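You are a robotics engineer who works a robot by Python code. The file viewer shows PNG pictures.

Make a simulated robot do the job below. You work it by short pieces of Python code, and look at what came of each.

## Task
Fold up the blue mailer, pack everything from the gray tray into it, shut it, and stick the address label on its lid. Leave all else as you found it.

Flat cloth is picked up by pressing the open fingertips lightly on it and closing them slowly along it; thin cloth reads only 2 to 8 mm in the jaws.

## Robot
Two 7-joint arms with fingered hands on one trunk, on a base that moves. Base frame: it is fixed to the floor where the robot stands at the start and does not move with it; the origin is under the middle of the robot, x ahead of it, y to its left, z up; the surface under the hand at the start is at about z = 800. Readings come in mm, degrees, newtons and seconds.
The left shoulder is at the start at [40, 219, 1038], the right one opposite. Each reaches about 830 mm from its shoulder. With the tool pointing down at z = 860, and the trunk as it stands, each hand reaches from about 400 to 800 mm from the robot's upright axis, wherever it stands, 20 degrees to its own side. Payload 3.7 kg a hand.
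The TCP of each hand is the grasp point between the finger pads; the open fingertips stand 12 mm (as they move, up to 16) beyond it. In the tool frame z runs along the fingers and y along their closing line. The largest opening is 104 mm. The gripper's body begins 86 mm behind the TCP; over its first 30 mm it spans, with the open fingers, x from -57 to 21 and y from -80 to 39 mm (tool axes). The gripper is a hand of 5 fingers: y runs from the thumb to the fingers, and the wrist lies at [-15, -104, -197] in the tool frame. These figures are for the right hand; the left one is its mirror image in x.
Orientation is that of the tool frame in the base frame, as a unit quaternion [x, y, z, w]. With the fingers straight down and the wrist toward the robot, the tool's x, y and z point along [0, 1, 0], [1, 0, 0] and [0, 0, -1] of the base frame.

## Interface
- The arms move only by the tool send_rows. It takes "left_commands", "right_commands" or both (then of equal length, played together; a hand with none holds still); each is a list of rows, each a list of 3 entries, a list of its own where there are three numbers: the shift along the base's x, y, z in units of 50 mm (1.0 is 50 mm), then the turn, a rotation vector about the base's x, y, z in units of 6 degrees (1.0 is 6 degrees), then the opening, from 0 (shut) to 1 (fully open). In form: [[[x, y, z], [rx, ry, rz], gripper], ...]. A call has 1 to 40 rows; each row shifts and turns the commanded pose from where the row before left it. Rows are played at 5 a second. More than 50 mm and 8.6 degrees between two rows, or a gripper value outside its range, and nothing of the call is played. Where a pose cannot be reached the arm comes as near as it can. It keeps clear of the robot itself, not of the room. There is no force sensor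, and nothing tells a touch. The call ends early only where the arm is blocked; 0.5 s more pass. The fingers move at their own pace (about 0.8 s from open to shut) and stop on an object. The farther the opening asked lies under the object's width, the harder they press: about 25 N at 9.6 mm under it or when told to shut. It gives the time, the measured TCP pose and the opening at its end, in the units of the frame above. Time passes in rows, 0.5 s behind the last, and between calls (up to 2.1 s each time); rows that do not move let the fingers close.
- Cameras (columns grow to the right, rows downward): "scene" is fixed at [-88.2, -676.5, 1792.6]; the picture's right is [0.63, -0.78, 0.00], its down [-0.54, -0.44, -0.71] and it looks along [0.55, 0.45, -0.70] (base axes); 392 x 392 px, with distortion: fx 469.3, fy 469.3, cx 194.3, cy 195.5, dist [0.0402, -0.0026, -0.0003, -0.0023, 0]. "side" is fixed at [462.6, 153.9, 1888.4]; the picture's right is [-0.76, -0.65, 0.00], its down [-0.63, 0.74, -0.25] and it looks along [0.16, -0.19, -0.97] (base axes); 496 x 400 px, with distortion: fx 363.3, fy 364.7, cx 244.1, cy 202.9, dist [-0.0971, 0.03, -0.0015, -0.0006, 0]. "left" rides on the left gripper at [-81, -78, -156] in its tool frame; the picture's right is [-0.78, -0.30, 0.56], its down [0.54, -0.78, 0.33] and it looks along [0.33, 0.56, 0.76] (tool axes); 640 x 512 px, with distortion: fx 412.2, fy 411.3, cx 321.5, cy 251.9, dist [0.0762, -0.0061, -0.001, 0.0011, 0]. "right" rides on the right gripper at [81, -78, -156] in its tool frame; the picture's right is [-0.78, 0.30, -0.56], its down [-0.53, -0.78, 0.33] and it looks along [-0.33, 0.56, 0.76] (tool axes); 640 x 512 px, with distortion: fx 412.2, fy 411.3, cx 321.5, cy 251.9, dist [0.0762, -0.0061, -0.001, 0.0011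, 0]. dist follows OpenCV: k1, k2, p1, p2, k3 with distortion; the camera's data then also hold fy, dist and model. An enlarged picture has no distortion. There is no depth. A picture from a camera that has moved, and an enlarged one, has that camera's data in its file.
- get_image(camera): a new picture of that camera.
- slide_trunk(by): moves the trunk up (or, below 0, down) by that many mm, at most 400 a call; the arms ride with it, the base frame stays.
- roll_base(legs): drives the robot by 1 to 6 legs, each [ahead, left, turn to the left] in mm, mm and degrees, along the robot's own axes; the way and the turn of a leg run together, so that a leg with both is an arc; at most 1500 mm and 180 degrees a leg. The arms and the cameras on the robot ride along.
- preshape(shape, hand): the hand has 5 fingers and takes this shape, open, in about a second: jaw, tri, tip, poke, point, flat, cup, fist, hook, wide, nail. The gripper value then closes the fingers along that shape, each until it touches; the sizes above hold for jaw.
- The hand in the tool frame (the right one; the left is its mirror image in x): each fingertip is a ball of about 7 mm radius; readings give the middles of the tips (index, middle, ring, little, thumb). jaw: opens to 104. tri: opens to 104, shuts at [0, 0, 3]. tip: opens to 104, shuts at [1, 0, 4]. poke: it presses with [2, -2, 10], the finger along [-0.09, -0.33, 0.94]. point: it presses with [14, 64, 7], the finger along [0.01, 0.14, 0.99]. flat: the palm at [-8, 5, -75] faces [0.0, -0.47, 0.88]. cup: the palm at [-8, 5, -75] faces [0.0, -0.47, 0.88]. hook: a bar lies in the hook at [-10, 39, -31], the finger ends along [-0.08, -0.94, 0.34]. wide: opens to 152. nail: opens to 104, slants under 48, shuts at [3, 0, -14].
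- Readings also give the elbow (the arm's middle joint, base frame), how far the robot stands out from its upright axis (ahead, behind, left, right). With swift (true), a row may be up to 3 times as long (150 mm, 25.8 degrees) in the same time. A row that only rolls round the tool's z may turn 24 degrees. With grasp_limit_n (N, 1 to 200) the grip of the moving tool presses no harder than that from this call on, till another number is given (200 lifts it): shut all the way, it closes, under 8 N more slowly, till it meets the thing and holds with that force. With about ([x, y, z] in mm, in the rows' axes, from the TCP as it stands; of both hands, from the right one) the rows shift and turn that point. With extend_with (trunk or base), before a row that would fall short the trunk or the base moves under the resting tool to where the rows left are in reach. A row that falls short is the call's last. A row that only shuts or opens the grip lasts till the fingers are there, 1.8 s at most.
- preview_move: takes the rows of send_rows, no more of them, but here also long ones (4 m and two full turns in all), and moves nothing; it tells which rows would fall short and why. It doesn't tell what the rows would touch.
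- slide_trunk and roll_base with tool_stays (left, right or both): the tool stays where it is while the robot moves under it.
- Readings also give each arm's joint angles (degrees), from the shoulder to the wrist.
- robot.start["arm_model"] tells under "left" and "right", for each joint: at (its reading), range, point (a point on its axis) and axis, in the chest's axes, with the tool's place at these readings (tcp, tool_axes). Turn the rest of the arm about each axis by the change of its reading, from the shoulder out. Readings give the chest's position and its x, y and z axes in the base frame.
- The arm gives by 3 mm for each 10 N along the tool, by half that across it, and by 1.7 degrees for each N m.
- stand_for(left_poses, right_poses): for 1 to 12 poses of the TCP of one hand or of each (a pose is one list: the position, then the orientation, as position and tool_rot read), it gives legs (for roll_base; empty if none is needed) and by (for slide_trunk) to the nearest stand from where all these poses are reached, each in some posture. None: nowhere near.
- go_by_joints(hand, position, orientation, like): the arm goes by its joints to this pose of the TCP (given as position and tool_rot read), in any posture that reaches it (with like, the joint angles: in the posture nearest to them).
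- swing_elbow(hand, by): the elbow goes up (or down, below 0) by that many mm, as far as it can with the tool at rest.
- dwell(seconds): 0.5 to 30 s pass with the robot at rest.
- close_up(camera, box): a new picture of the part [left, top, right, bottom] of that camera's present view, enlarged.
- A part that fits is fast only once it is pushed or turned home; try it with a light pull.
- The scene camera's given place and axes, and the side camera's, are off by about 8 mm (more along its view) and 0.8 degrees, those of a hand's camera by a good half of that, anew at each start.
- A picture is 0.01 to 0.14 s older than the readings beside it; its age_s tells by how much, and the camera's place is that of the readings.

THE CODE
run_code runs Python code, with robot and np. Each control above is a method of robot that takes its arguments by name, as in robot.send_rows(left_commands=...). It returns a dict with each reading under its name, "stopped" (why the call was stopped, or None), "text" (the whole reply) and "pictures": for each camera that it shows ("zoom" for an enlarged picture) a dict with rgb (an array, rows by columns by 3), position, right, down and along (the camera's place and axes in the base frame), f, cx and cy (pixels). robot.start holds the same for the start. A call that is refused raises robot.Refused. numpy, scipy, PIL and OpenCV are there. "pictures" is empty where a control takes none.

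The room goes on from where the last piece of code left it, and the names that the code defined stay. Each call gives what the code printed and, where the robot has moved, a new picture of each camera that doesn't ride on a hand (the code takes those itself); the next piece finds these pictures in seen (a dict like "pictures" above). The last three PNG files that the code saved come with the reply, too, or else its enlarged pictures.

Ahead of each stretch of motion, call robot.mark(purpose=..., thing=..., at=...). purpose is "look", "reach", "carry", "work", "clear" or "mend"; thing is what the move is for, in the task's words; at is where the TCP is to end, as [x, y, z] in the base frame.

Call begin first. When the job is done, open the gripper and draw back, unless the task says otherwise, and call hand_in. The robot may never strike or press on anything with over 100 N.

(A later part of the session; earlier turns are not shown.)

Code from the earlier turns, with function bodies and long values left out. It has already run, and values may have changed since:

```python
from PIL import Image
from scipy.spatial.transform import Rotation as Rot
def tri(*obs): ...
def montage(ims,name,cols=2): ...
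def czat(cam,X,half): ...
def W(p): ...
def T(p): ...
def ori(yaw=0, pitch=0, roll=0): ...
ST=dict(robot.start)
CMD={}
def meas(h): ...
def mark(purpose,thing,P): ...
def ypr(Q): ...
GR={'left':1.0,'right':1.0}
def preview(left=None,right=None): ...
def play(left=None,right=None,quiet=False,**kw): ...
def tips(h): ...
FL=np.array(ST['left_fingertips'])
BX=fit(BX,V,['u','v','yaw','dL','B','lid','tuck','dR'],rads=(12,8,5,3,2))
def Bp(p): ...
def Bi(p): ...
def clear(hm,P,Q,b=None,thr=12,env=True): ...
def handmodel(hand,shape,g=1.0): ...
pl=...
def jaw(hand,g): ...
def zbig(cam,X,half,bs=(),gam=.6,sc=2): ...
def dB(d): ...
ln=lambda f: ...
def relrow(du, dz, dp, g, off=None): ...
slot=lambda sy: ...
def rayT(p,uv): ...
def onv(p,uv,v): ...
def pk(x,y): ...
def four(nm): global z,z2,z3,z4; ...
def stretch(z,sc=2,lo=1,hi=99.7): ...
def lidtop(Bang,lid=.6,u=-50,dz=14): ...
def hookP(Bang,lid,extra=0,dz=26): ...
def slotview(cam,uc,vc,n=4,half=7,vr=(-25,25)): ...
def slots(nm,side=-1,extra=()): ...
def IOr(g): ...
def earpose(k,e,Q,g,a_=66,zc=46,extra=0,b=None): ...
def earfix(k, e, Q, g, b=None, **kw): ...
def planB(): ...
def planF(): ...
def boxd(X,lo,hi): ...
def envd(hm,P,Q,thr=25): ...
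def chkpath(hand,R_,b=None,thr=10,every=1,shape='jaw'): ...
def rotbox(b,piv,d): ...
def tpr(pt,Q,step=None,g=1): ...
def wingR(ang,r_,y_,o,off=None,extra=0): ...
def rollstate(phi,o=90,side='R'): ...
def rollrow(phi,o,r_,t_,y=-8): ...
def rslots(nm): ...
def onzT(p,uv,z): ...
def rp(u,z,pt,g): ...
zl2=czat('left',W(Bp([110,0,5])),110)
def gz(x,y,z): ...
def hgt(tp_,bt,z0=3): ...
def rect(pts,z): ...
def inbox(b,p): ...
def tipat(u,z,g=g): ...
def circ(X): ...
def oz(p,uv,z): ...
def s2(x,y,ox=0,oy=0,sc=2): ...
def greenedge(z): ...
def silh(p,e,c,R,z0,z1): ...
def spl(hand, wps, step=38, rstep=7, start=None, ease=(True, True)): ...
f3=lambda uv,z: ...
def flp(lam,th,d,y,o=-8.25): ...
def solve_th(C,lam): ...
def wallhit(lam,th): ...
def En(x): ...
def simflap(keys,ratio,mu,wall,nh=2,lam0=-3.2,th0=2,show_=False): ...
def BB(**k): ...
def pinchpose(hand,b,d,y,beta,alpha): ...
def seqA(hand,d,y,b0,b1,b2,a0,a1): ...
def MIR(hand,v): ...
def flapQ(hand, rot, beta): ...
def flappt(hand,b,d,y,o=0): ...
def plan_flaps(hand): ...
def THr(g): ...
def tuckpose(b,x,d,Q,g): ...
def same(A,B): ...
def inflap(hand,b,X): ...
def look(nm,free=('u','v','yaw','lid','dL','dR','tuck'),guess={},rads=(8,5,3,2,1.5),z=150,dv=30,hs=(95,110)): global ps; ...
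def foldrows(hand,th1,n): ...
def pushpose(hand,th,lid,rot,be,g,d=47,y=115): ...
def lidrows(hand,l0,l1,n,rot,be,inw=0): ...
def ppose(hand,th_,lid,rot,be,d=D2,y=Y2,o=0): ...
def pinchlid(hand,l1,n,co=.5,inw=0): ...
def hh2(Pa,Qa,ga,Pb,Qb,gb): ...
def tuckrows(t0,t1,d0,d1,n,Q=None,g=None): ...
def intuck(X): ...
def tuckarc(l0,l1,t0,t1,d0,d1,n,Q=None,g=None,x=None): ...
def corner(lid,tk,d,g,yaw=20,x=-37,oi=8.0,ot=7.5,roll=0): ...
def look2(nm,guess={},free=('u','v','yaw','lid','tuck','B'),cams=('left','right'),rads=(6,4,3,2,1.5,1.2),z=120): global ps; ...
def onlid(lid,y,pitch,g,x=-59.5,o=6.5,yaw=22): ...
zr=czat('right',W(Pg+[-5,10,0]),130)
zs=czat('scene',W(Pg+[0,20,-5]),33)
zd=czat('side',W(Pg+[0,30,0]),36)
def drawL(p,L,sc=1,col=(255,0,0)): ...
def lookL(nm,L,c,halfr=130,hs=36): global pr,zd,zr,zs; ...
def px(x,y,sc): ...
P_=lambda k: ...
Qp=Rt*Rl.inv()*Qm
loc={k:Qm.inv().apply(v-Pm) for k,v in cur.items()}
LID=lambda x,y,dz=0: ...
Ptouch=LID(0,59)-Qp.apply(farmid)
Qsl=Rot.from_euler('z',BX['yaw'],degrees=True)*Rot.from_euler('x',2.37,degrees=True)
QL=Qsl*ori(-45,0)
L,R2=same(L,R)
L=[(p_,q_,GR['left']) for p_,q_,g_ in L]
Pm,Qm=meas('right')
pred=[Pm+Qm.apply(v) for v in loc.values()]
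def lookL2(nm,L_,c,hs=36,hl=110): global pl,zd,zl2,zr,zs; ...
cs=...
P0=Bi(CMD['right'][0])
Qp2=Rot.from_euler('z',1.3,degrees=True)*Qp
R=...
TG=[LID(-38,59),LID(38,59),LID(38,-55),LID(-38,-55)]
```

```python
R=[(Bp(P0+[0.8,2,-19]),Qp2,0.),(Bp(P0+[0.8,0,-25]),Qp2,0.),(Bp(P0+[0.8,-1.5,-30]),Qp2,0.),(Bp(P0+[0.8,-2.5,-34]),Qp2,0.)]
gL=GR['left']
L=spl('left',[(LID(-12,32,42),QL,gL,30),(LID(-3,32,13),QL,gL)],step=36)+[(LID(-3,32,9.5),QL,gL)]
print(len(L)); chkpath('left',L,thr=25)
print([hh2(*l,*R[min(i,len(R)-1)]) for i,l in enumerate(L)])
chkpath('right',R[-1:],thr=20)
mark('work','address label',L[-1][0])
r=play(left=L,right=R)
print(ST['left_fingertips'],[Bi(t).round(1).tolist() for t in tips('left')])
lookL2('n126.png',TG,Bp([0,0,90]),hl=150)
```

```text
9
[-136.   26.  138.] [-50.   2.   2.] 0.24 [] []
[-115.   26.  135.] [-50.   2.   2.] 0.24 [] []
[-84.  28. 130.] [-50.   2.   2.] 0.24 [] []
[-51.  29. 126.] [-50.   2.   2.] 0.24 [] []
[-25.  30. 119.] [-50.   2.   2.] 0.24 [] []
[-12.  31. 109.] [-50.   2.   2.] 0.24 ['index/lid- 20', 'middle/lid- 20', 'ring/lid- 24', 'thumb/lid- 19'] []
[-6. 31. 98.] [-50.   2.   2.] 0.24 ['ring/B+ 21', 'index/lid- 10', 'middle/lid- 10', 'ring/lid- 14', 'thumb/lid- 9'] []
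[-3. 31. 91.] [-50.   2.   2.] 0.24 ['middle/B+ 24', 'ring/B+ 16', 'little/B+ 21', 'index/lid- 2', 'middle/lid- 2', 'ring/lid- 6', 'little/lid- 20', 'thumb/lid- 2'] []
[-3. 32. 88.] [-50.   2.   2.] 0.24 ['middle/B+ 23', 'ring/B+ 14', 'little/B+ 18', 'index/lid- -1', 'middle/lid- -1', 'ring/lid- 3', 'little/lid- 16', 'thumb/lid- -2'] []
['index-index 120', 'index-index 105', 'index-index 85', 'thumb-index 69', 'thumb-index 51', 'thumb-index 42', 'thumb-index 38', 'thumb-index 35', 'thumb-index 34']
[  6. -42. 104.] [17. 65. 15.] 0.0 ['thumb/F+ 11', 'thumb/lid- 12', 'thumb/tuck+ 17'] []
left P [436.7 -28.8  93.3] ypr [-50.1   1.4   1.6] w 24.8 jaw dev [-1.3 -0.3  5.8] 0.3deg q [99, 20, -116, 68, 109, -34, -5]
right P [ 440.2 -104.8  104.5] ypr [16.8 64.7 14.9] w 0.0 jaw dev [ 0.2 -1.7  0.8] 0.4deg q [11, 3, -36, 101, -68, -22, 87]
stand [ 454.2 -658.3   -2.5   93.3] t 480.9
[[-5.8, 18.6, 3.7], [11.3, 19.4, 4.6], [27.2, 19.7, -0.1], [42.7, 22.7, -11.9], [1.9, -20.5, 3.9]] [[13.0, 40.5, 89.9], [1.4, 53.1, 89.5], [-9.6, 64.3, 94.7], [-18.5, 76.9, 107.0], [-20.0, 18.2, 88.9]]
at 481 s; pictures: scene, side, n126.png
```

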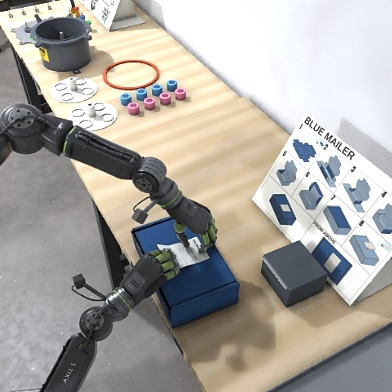

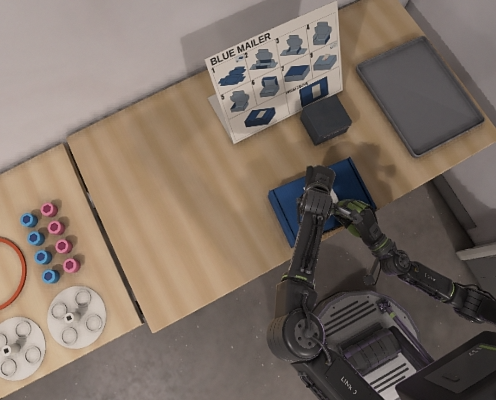

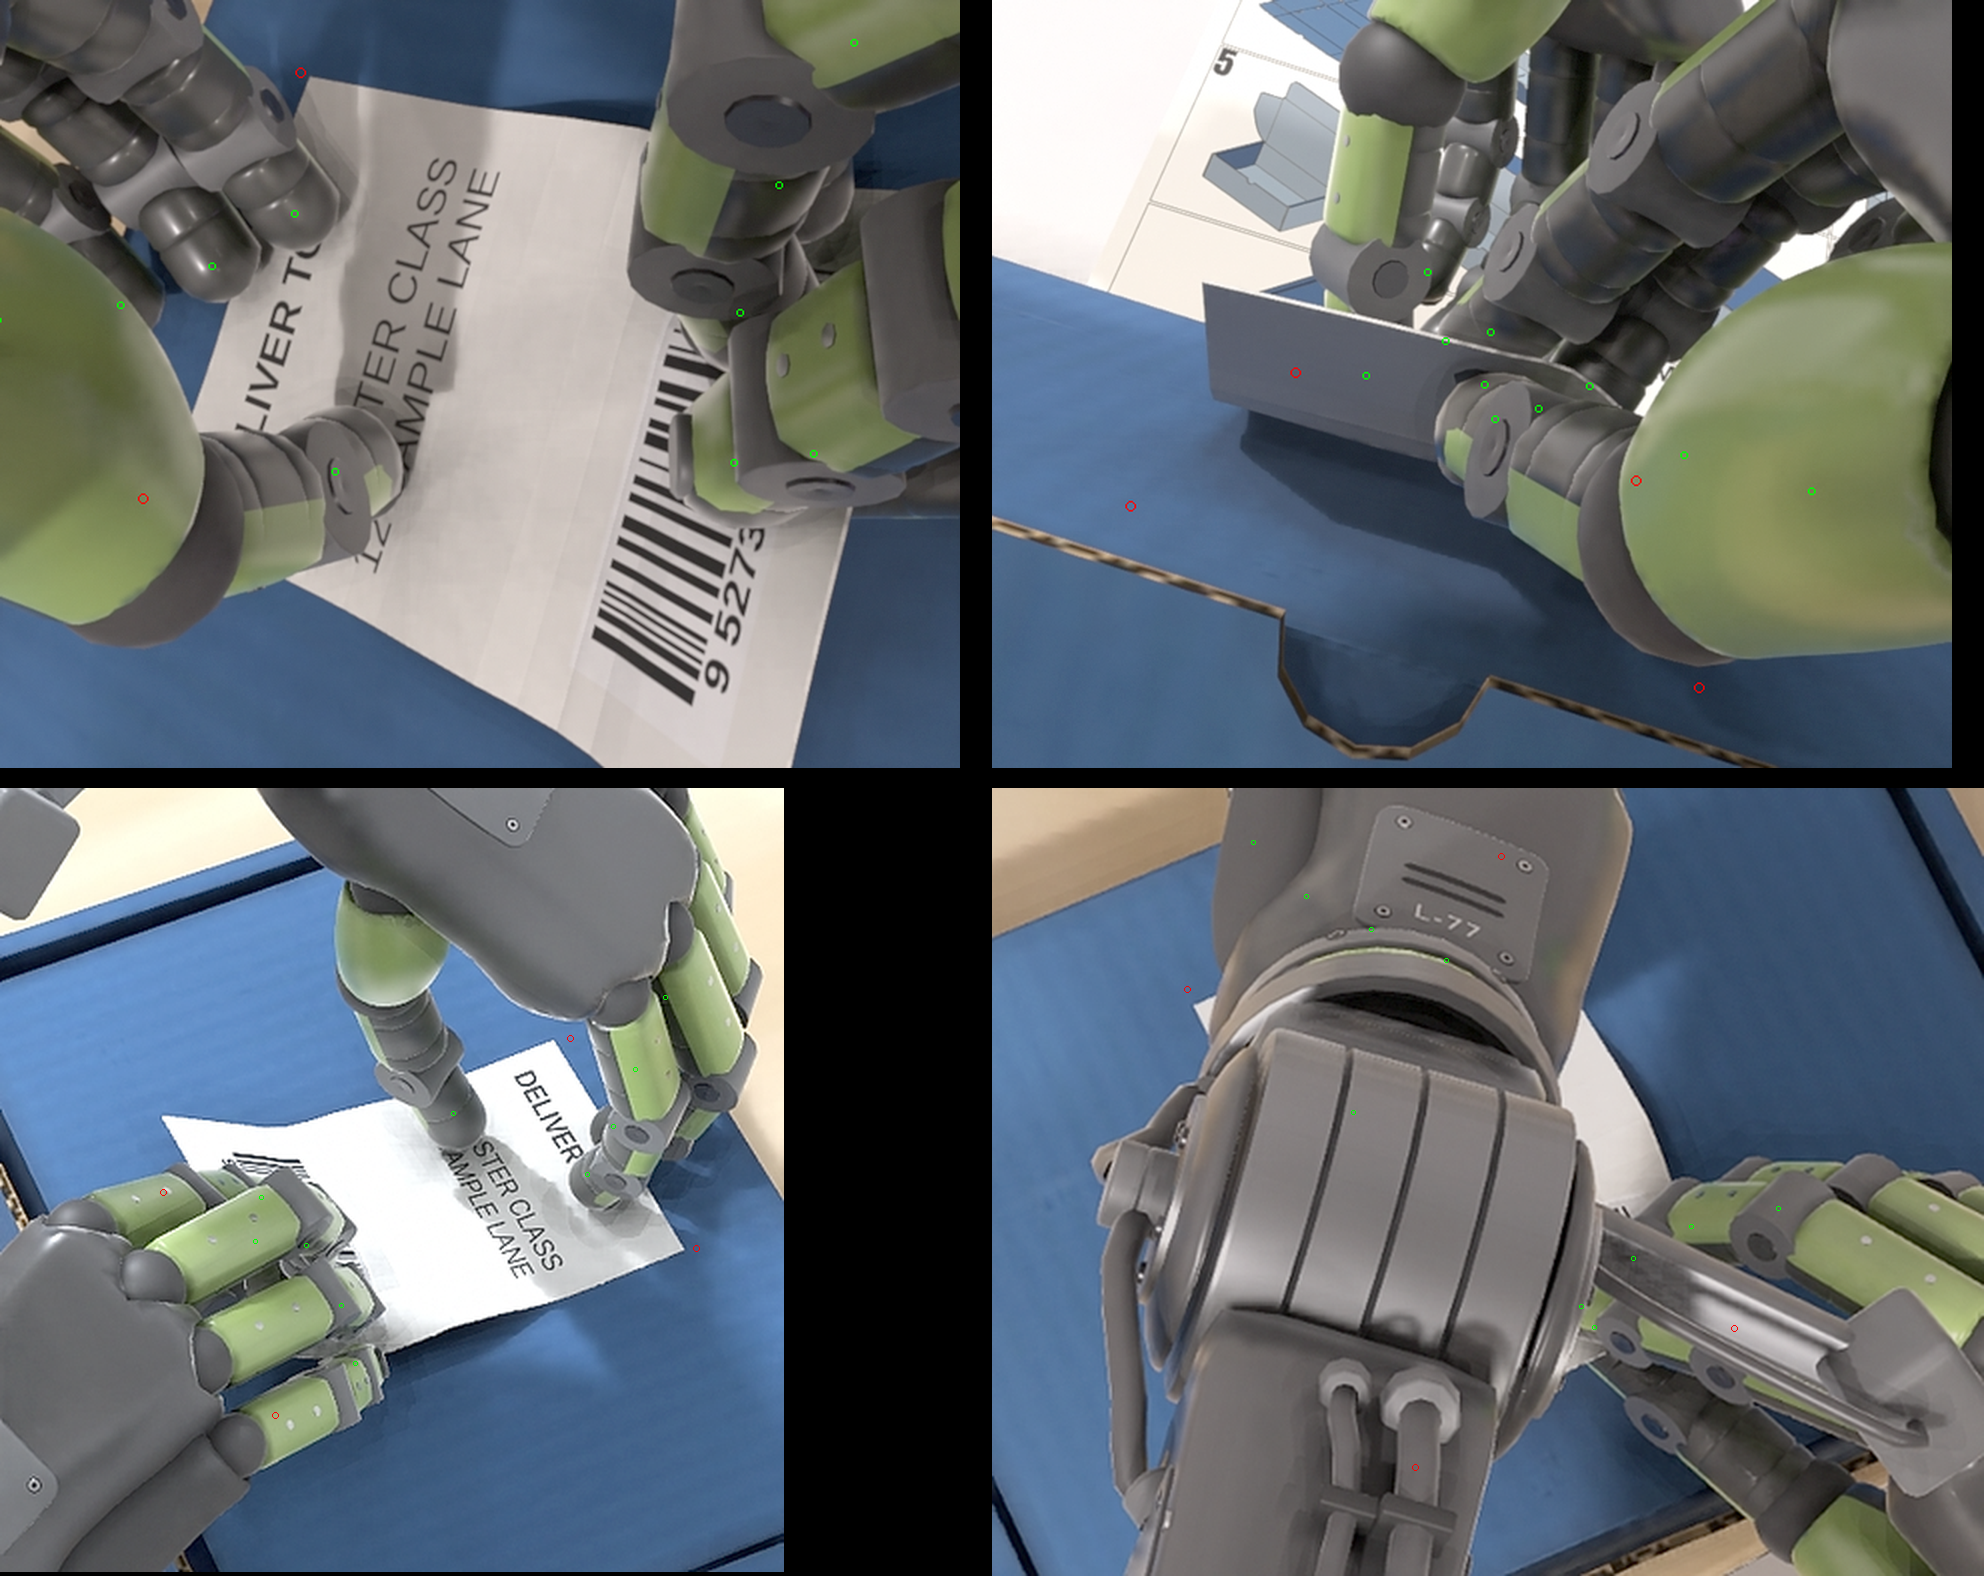

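```python
P1=CMD['right'][0]; yw=np.radians(17); fw=np.array([-np.sin(yw),np.cos(yw),0])
R=[(P1+[0,0,1],Qp2,.16),(P1+[0,0,3]-fw*4,Qp2,.2),(P1+[0,0,5]-fw*15,Qp2,.2),(P1+[0,0,9]-fw*30,Qp2,.2)]
chkpath('right',R,thr=20)
mark('clear','address label',R[-1][0])
r=play(right=R)
lookL2('n127.png',TG,Bp([0,-20,85]),hl=150)
```

```text
[  6. -42. 105.] [17. 65. 15.] 0.16 ['thumb/F+ 9', 'thumb/lid- 6', 'thumb/tuck+ 14'] []
[  7. -46. 107.] [17. 65. 15.] 0.2 ['thumb/F+ 10', 'thumb/lid- 7', 'thumb/tuck+ 14'] []
[ 12. -56. 109.] [17. 65. 15.] 0.2 ['thumb/F+ 9', 'thumb/lid- 9', 'thumb/tuck+ 14'] []
[ 17. -70. 113.] [17. 65. 15.] 0.2 ['thumb/F+ 10', 'thumb/lid- 14', 'thumb/tuck+ 14'] []
left P [439.2 -26.4  92.7] ypr [-50.2   1.4   1.6] w 25.2 jaw dev [1.2 2.1 5.2] 0.3deg q [99, 20, -116, 68, 109, -34, -6]
right P [ 449.  -132.7  112.6] ypr [17.  64.7 15. ] w 21.4 jaw dev [ 0.2 -0.9 -0.1] 0.4deg q [12, 11, -44, 108, -66, -32, 90]
stand [ 454.2 -658.3   -2.5   94.5] t 482.8
at 483 s; pictures: scene, side, n127.png
```

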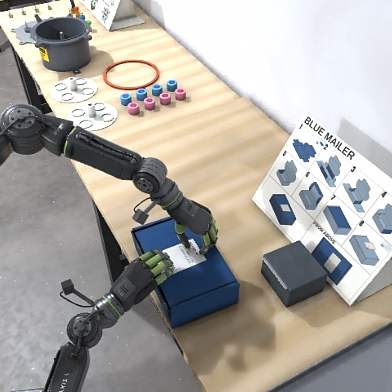

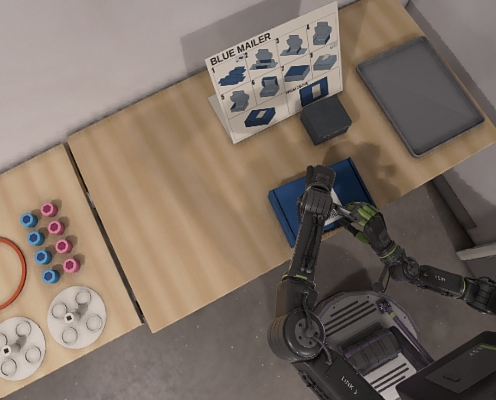

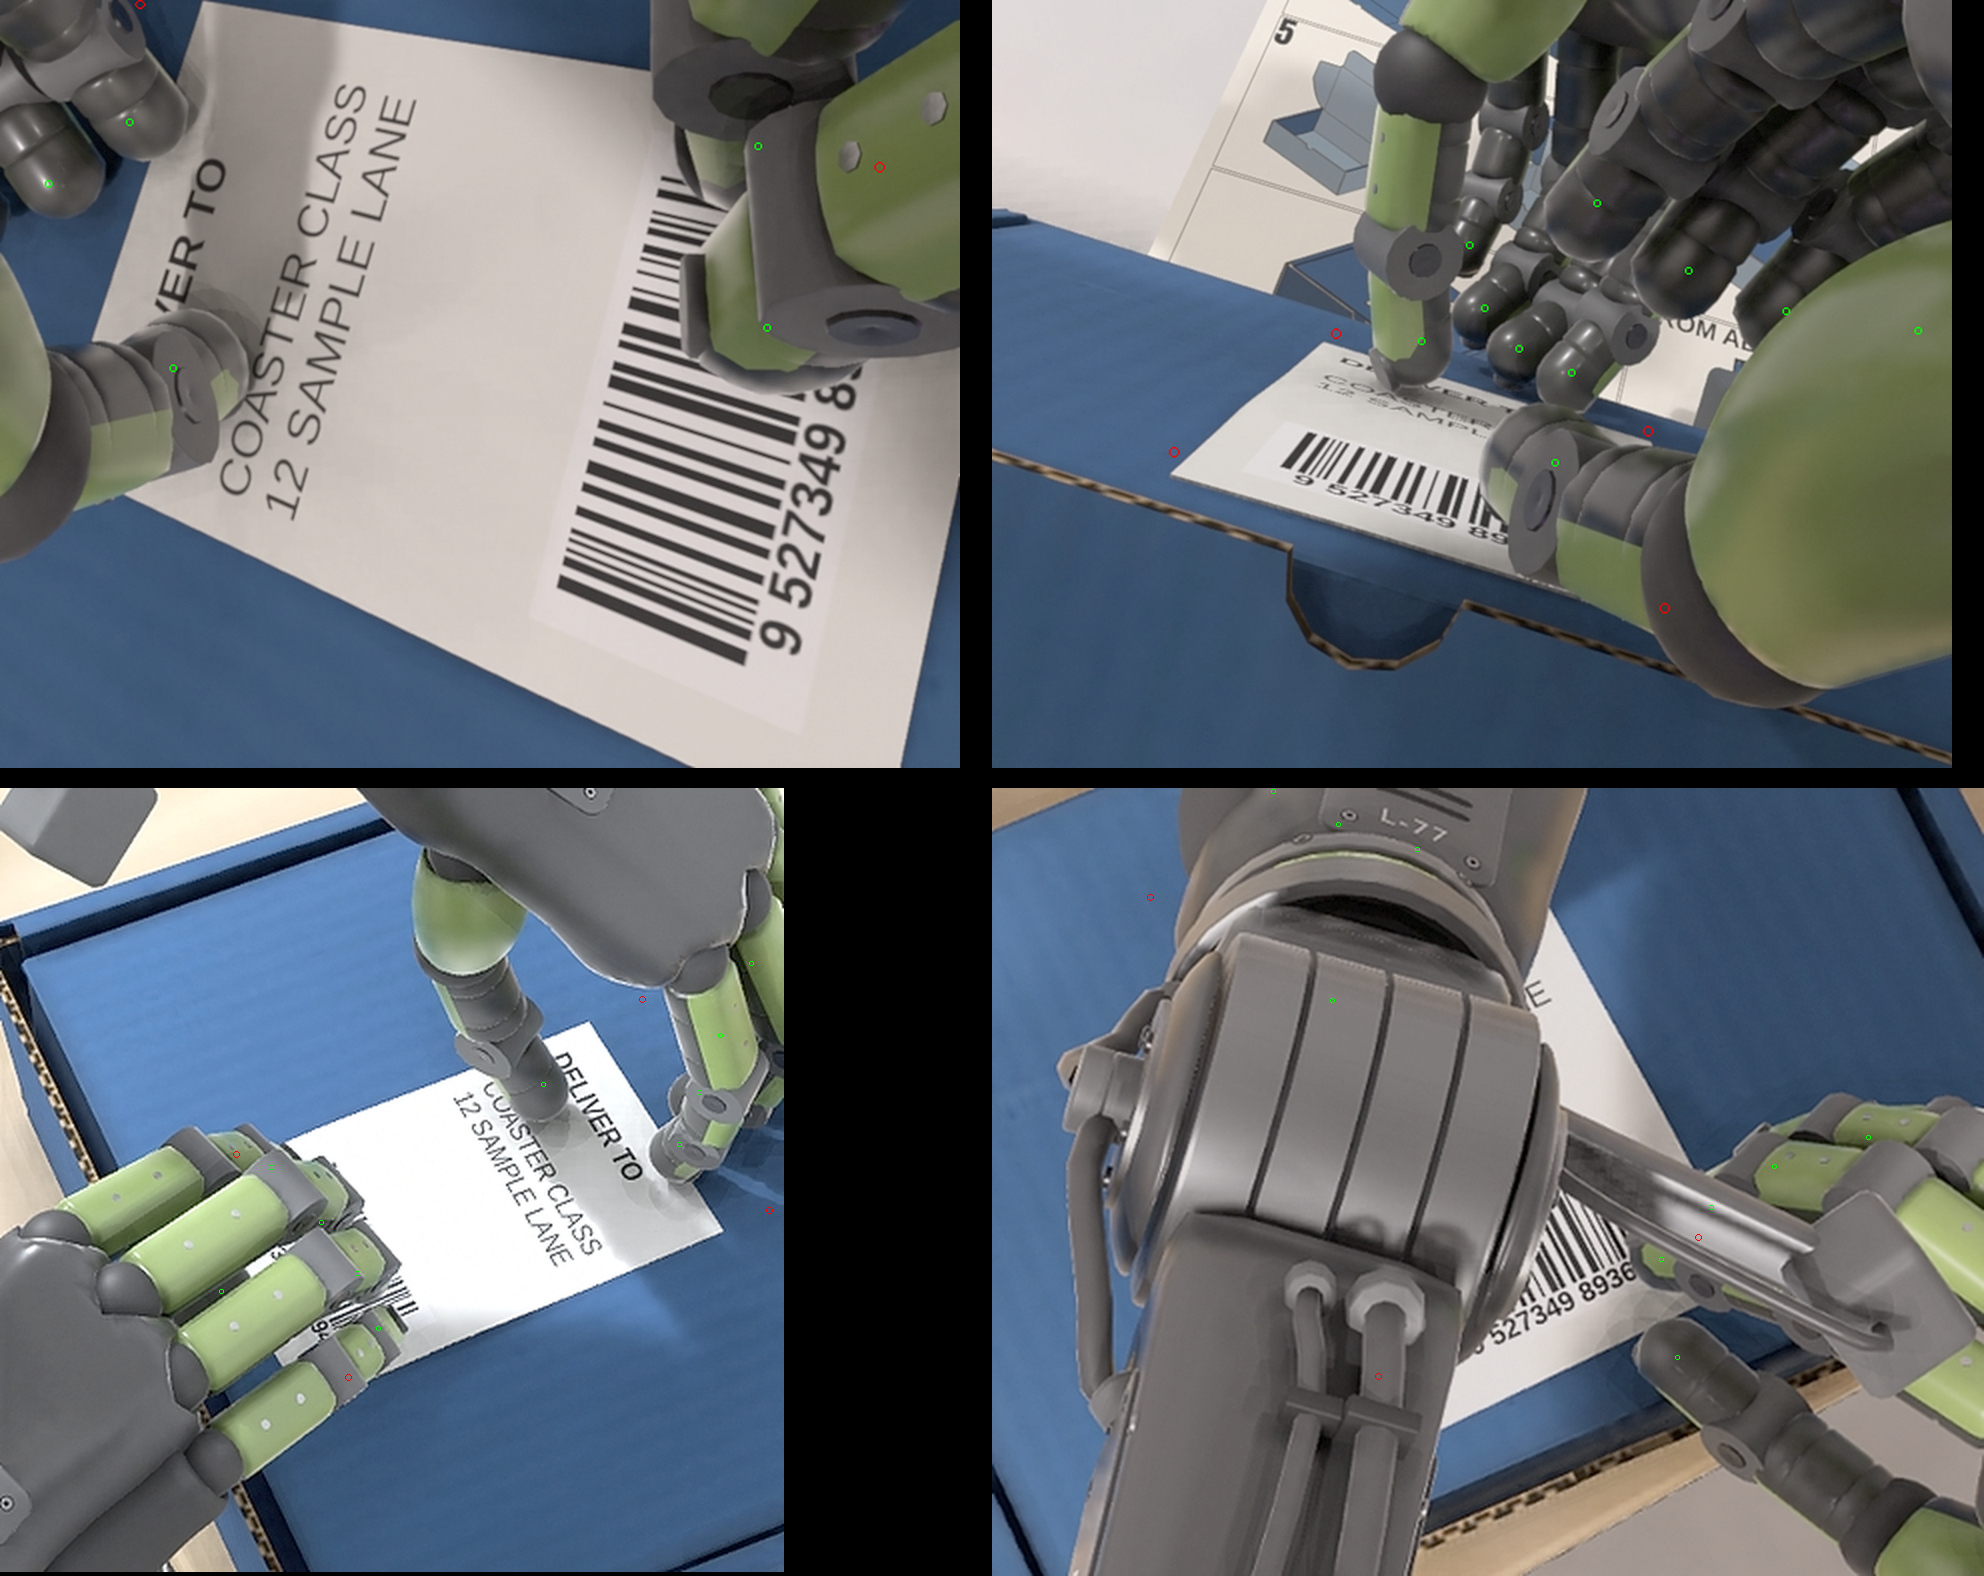

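```python
i1,z1=zbig('right',Bp([-3,35,84]),55,sc=1); i2,z2=zbig('scene',Bp([0,35,84]),14,sc=2); i3,z3=zbig('left',Bp([-3,35,80]),75,sc=1); i4,z4=zbig('right',Bp([0,-65,80]),110,sc=1)
montage([i1.resize((960,768),Image.LANCZOS),i2,i3.resize((960,768),Image.LANCZOS),i4.resize((960,768),Image.LANCZOS)],'n128.png',2)
print(ST['left_fingertips'],[Bi(t).round(1).tolist() for t in tips('left')])
print('BL',Bi(oz(zs,px(589,1022-788,2),79.2)).round(1),'BR',Bi(oz(zs,px(723,1231-788,2),79.2)).round(1),'FL',Bi(oz(zr,px(1171-992,473,1.5),74.5)).round(1))
Bold=dict(BX)
look2('n129.png',{},free=('u','v','yaw','lid'),z=80)
```

```text
[[-6.3, 20.4, 4.0], [11.3, 19.4, 4.6], [27.2, 19.7, -0.1], [42.7, 22.7, -11.9], [-0.1, -18.4, 3.0]] [[16.8, 43.9, 89.0], [3.7, 55.6, 88.9], [-7.4, 66.9, 94.1], [-16.2, 79.5, 106.4], [-15.0, 20.8, 89.2]]
BL [-36.7  43.2  79.2] BR [39.2 45.7 79.2] FL [-34.9 -65.3  74.5]
{'u': 438.2, 'v': -60.0, 'yaw': -5.5, 'lid': 90.3} med res 0.27
fingers on lid [[10.7, 145.6, -51.9], [26.8, 139.5, -46.2], [43.1, 136.8, -44.6]] thumb on tuck [ 15.5 -18.6   3.9] [6.5, 18.0, 4.6] [-0.3, -19.4, 3.0]
at 483 s; pictures: n128.png, n129.png
```

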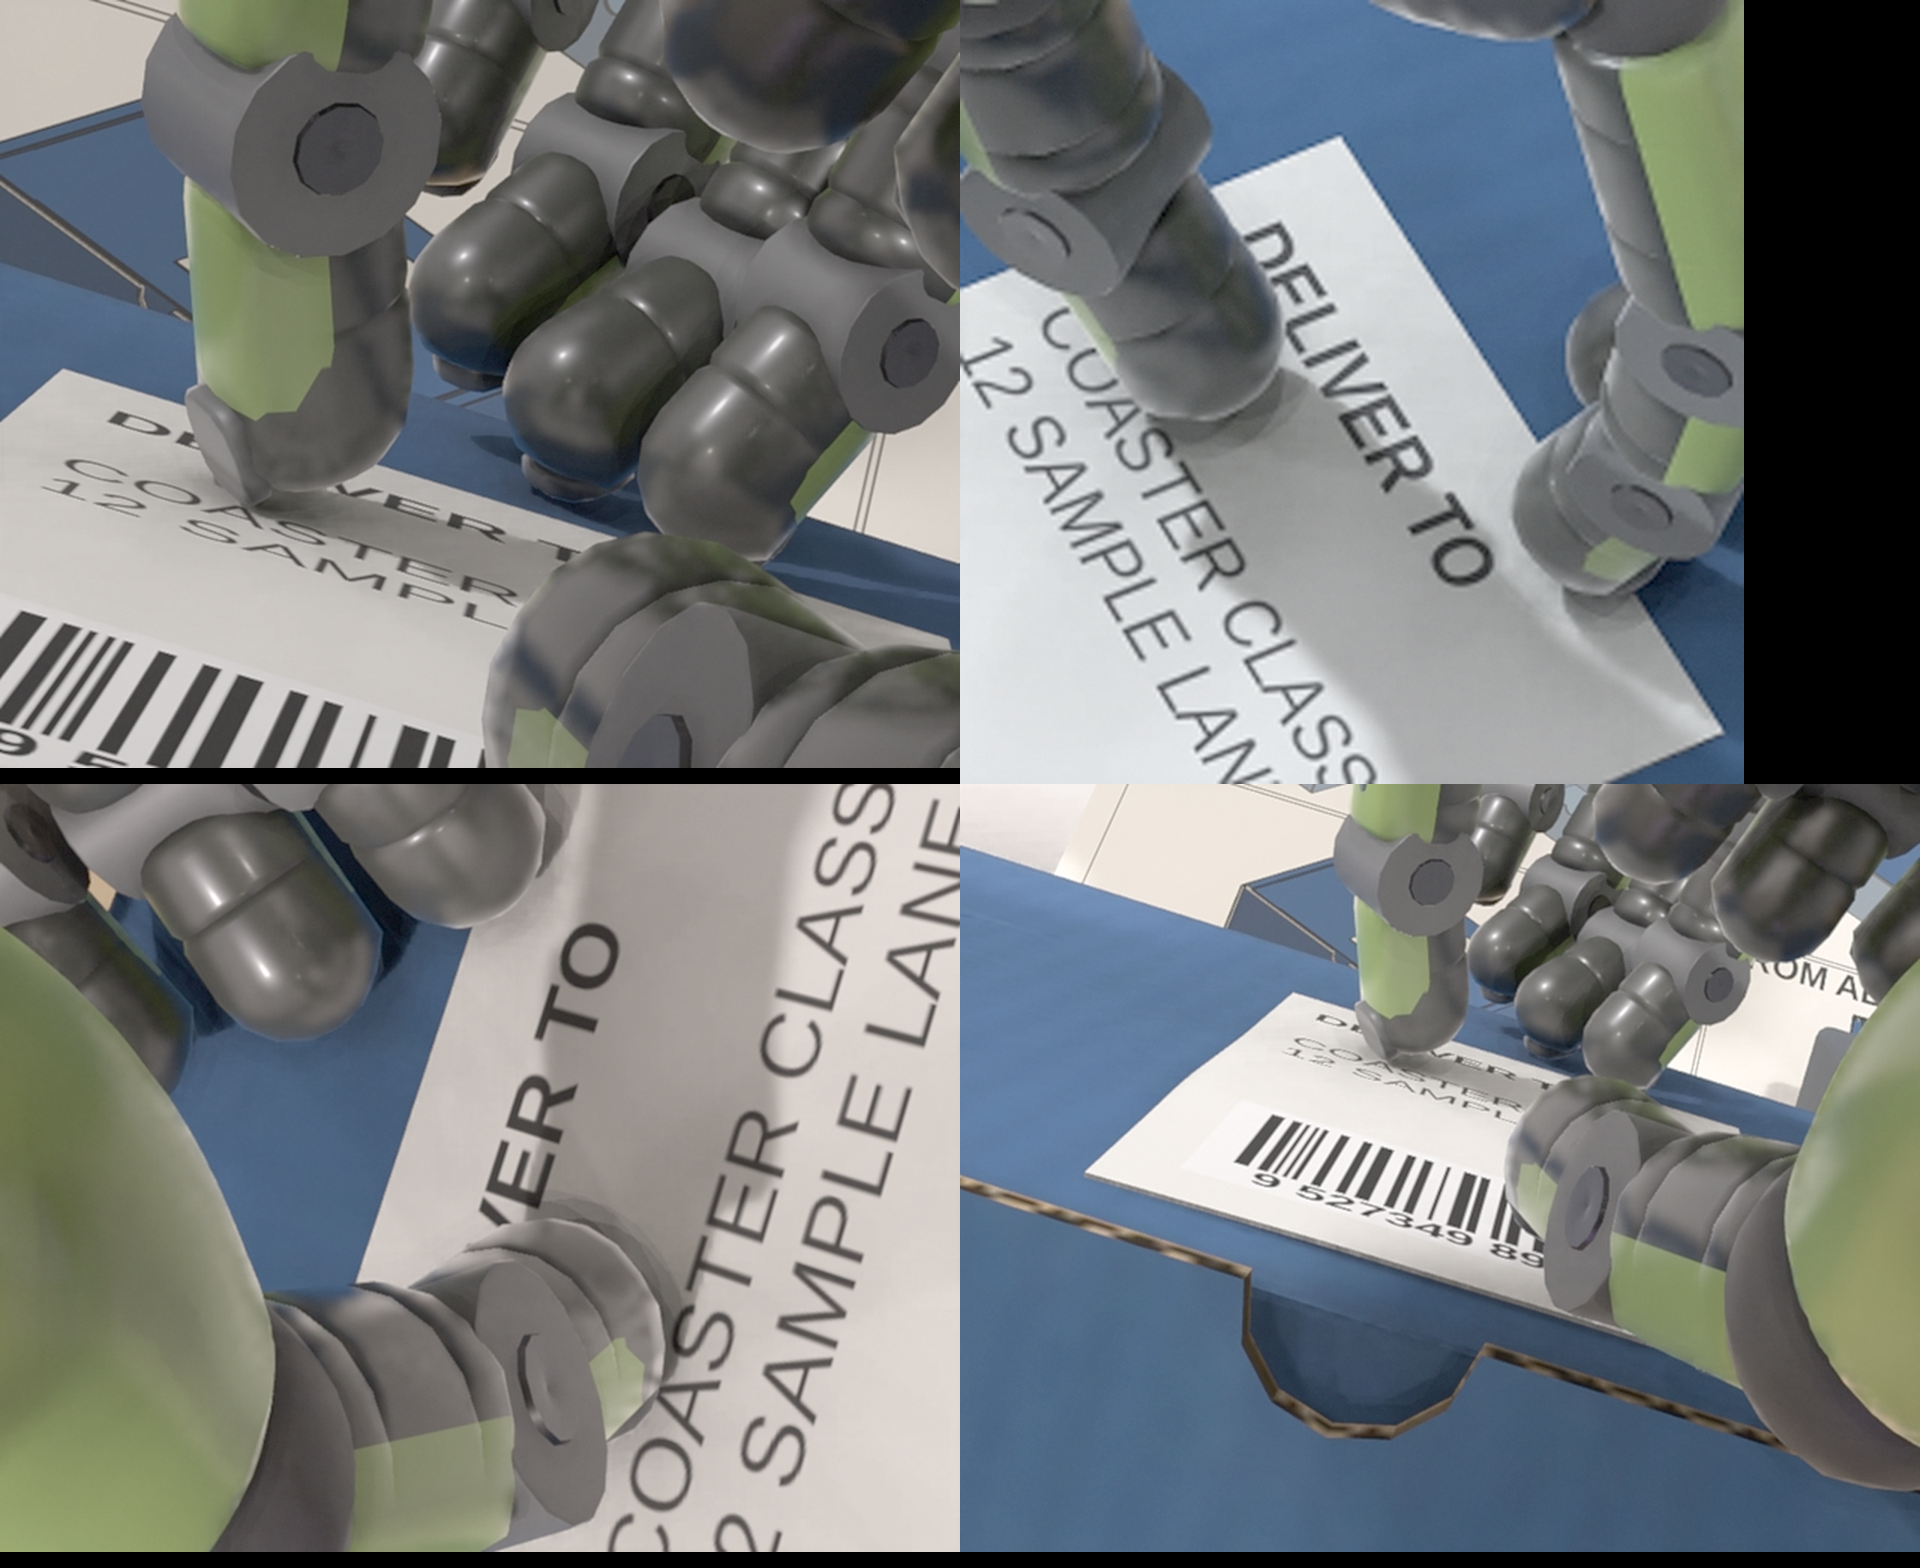

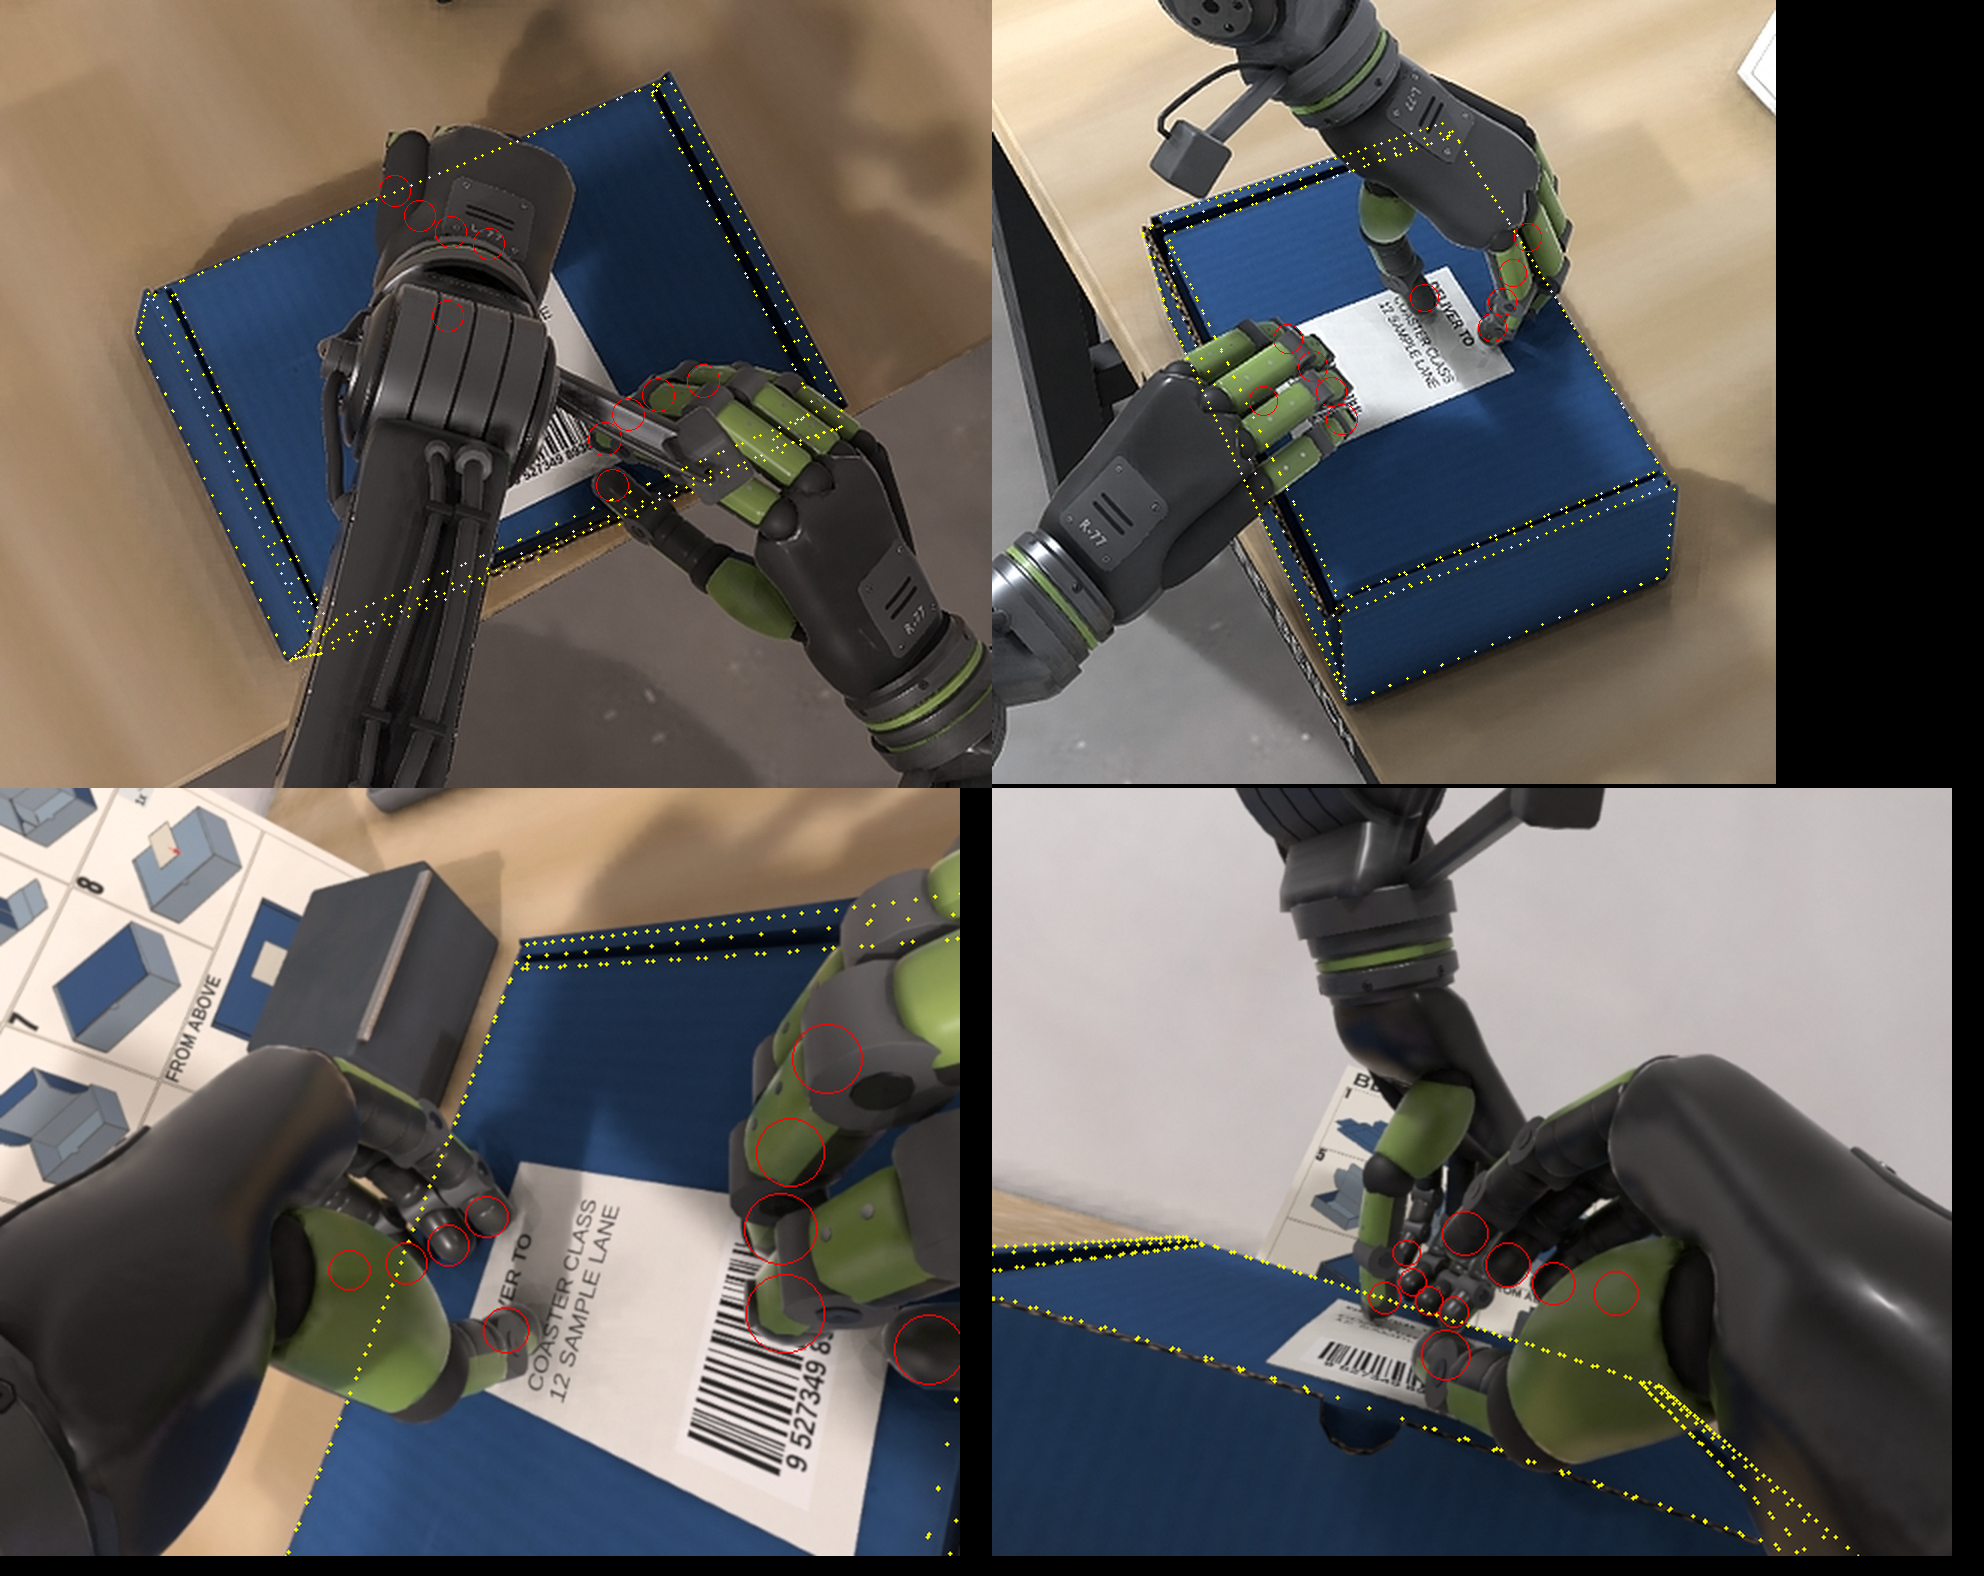

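```python
BX.update(Bold); BX.update(u=438.1,v=-60.1,yaw=-5.4)
FR_=FL*[-1,1,1]
QF=Qsl*ori(5,19,-2); print(ypr(QF), QF.apply(FR_).round(1))
def flatP(x,y,dz,Q=None):
    Q=Q or QF
    return LID(x,y,7+dz)-Q.apply(FR_[1])
PH=flatP(-5,12,22); print(Bi(PH))
PLh=LID(-98,50,9.5)
L=spl('left',[(CMD['left'][0]+[0,0,24],QL,gL,14),(PLh+[0,0,24],QL,gL,14),(PLh+[0,0,4],QL,gL)],step=32)+[(PLh,QL,gL)]
R=spl('right',[(PH,QF,.2)],step=30,rstep=7)
print(len(L),len(R))
chkpath('left',L,thr=15); chkpath('right',R,thr=20)
print([hh2(*L[min(i,len(L)-1)],*R[min(i,len(R)-1)]) for i in range(max(len(L),len(R)))])
def hhf(Pa,Qa,ga,Pb,Qb):
    Sa,Na=jaw('left',ga); Sb,Nb=handmodel('right','flat'); A=Pa+Qa.apply(Sa[:,:3]); B_=Pb+Qb.apply(Sb[:,:3]); d=np.linalg.norm(A[:,None]-B_[None],axis=2)-Sa[:,3][:,None]-Sb[:,3][None]; i,j=np.unravel_index(d.argmin(),d.shape); return '%s-%s %.0f'%(Na[i],Nb[j],d.min())
for x,y in ((-5,25),(-5,45),(-5,-55),(-15,-55),(-15,0),(-15,66)):
    P=flatP(x,y,0); print(x,y,hhf(PLh,QL,gL,P,QF),clear(handmodel('right','flat'),P,QF,BX,thr=16))
pv=preview(left=L+[L[-1]]*4,right=R+[R[-1]]*(len(L)-len(R))+[(flatP(x,y,0),QF,.2) for x,y in ((-5,45),(-5,-55),(-15,-55),(-15,66))]); print(pv['text'][:100])
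```

```text
[-0.4 21.4 -2.2] [[-13.2  81.1  58.8]
 [ 10.   92.2  56.4]
 [ 31.7  81.9  59. ]
 [ 51.8  56.1  59. ]
 [-41.1  35.6  64. ]]
[ -6.28889512 -81.91701092  49.84833001]
8 7
[ -3.  32. 101.] [-50.   2.   2.] 0.24 ['index/lid- 13', 'middle/lid- 13', 'thumb/lid- 12'] []
[-20.  35. 112.] [-50.   2.   2.] 0.24 [] []
[-49.  40. 112.] [-50.   2.   2.] 0.24 [] []
[-75.  45. 112.] [-50.   2.   2.] 0.24 [] []
[-93.  49. 110.] [-50.   2.   2.] 0.24 [] []
[-98.  50. 100.] [-50.   2.   2.] 0.24 ['middle/B+ 15', 'ring/B+ 15', 'index/lid- 11', 'middle/lid- 11', 'ring/lid- 15', 'thumb/lid- 10', 'thumb/sL- 11', 'thumb/iL- 11', 'thumb/dL+ 12'] []
[-98.  50.  92.] [-50.   2.   2.] 0.24 ['middle/B+ 9', 'ring/B+ 7', 'index/lid- 3', 'middle/lid- 3', 'ring/lid- 7', 'thumb/lid- 2', 'thumb/eBL+ 12', 'thumb/oL+ 11', 'thumb/sL- 6', 'thumb/iL- 6', 'thumb/dL+ 5'] []
[-98.  50.  88.] [-50.   2.   2.] 0.24 ['middle/B+ 7', 'ring/B+ 3', 'index/lid- -1', 'middle/lid- -1', 'ring/lid- 3', 'thumb/lid- -2', 'thumb/eBL+ 9', 'thumb/oL+ 10', 'thumb/sL- 4', 'thumb/iL- 4', 'ring/dL+ 13', 'thumb/dL+ 2'] []
[ 14. -72. 104.] [14. 58. 14.] 0.2 ['thumb/F+ 3', 'thumb/lid- 5', 'thumb/tuck+ 5'] []
[ 10. -74.  94.] [10. 51. 12.] 0.2 ['thumb/F+ -5', 'thumb/lid- -3', 'thumb/tuck- -3'] []
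[  7. -75.  85.] [ 8. 45.  9.] 0.2 ['thumb/F+ -9', 'index/lid- 15', 'middle/lid- 12', 'ring/lid- 12', 'thumb/lid+ -5', 'thumb/tuck- -5'] []
[  4. -77.  76.] [ 5. 39.  7.] 0.2 ['thumb/F- -8', 'index/lid- 4', 'middle/lid- 1', 'ring/lid- 3', 'little/lid- 13', 'thumb/lid+ 2', 'index/tuck+ 15', 'middle/tuck+ 17', 'ring/tuck+ 19', 'thumb/tuck- -2'] []
[  0. -79.  67.] [ 3. 32.  4.] 0.2 ['thumb/F- -8', 'index/lid- -8', 'middle/lid+ -8', 'ring/lid- -6', 'little/lid- 5', 'thumb/lid+ 9', 'index/tuck+ 11', 'middle/tuck+ 14', 'ring/tuck+ 15', 'little/tuck+ 15', 'thumb/tuck- 1'] []
[ -3. -80.  58.] [ 1. 26.  1.] 0.2 ['index/F+ 20', 'thumb/F- -5', 'index/lid- -5', 'middle/lid+ -6', 'ring/lid+ -8', 'little/lid- -3', 'thumb/lid+ 15', 'index/tuck+ 10', 'middle/tuck+ 12', 'ring/tuck+ 13', 'little/tuck+ 11', 'thumb/tuck- 4'] []
[ -6. -82.  50.] [-0. 21. -2.] 0.2 ['index/F+ 18', 'middle/F+ 19', 'little/F+ 19', 'thumb/F- -2', 'index/lid- -9', 'middle/lid- -6', 'ring/lid+ -7', 'little/lid+ -7', 'thumb/lid+ 19', 'index/tuck+ 9', 'middle/tuck+ 11', 'ring/tuck+ 11', 'little/tuck+ 9', 'thumb/tuck- 6'] []
['thumb-index 60', 'thumb-index 72', 'thumb-index 92', 'thumb-index 112', 'thumb-index 121', 'cam-palm 116', 'cam-palm 110', 'cam-palm 107']
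-5 25 index-index 56 ['thumb/F+ 7', 'index/lid- 3', 'middle/lid- 0', 'ring/lid- 3', 'little/lid- 4', 'thumb/lid- 9', 'thumb/tuck+ 13']
-5 45 index-index 43 ['thumb/F+ 9', 'index/lid- 3', 'middle/lid- 0', 'ring/lid- 3', 'little/lid- 4', 'thumb/lid- 9', 'thumb/tuck- 15']
-5 -55 thumb-index 117 ['index/F+ 4', 'middle/F+ 7', 'ring/F+ 6', 'little/F+ -1', 'thumb/F- 15', 'index/lid- 3', 'middle/lid- 0', 'ring/lid- 3', 'little/lid- 5', 'index/tuck+ 7', 'middle/tuck+ 9', 'ring/tuck+ 9', 'little/tuck- 5']
-15 -55 thumb-index 110 ['index/F+ 4', 'middle/F+ 6', 'ring/F+ 6', 'little/F+ -1', 'thumb/F- 15', 'index/lid- 3', 'middle/lid- 0', 'ring/lid- 3', 'little/lid- 5', 'index/tuck+ 7', 'middle/tuck+ 9', 'ring/tuck+ 9', 'little/tuck- 5']
-15 0 index-index 70 ['thumb/F- 5', 'index/lid- 3', 'middle/lid- 0', 'ring/lid- 3', 'little/lid- 4', 'thumb/lid- 9', 'thumb/tuck+ 11']
-15 66 index-index 25 ['thumb/F+ 12', 'middle/B+ 13', 'index/lid- 3', 'middle/lid- 0', 'ring/lid- 3', 'little/lid- 4', 'thumb/lid- 9']
preview 12 every row is in reach
left fingertips at the last pose, as now bent (base frame): [[543.0, -147.0, 885.0], [559.0, -141.0, 886.0], [574.0, -137.0, 890.0], [590.0, -134.0, 903.0], [536.0, -109.0, 885.0]]
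right fingertips at the last pose, as now bent (base frame): [[455.0, -167.0, 833.0], [448.0, -182.0, 833.0], [441.0, -198.0, 838.0], [433.0, -210.0, 851.0], [420.0, -160.0, 821.0]]
every row is in reach
left fingertips at the last pose, as now bent (base frame): [[543.0, -147.0, 8
at 483 s; pictures: scene, side
```

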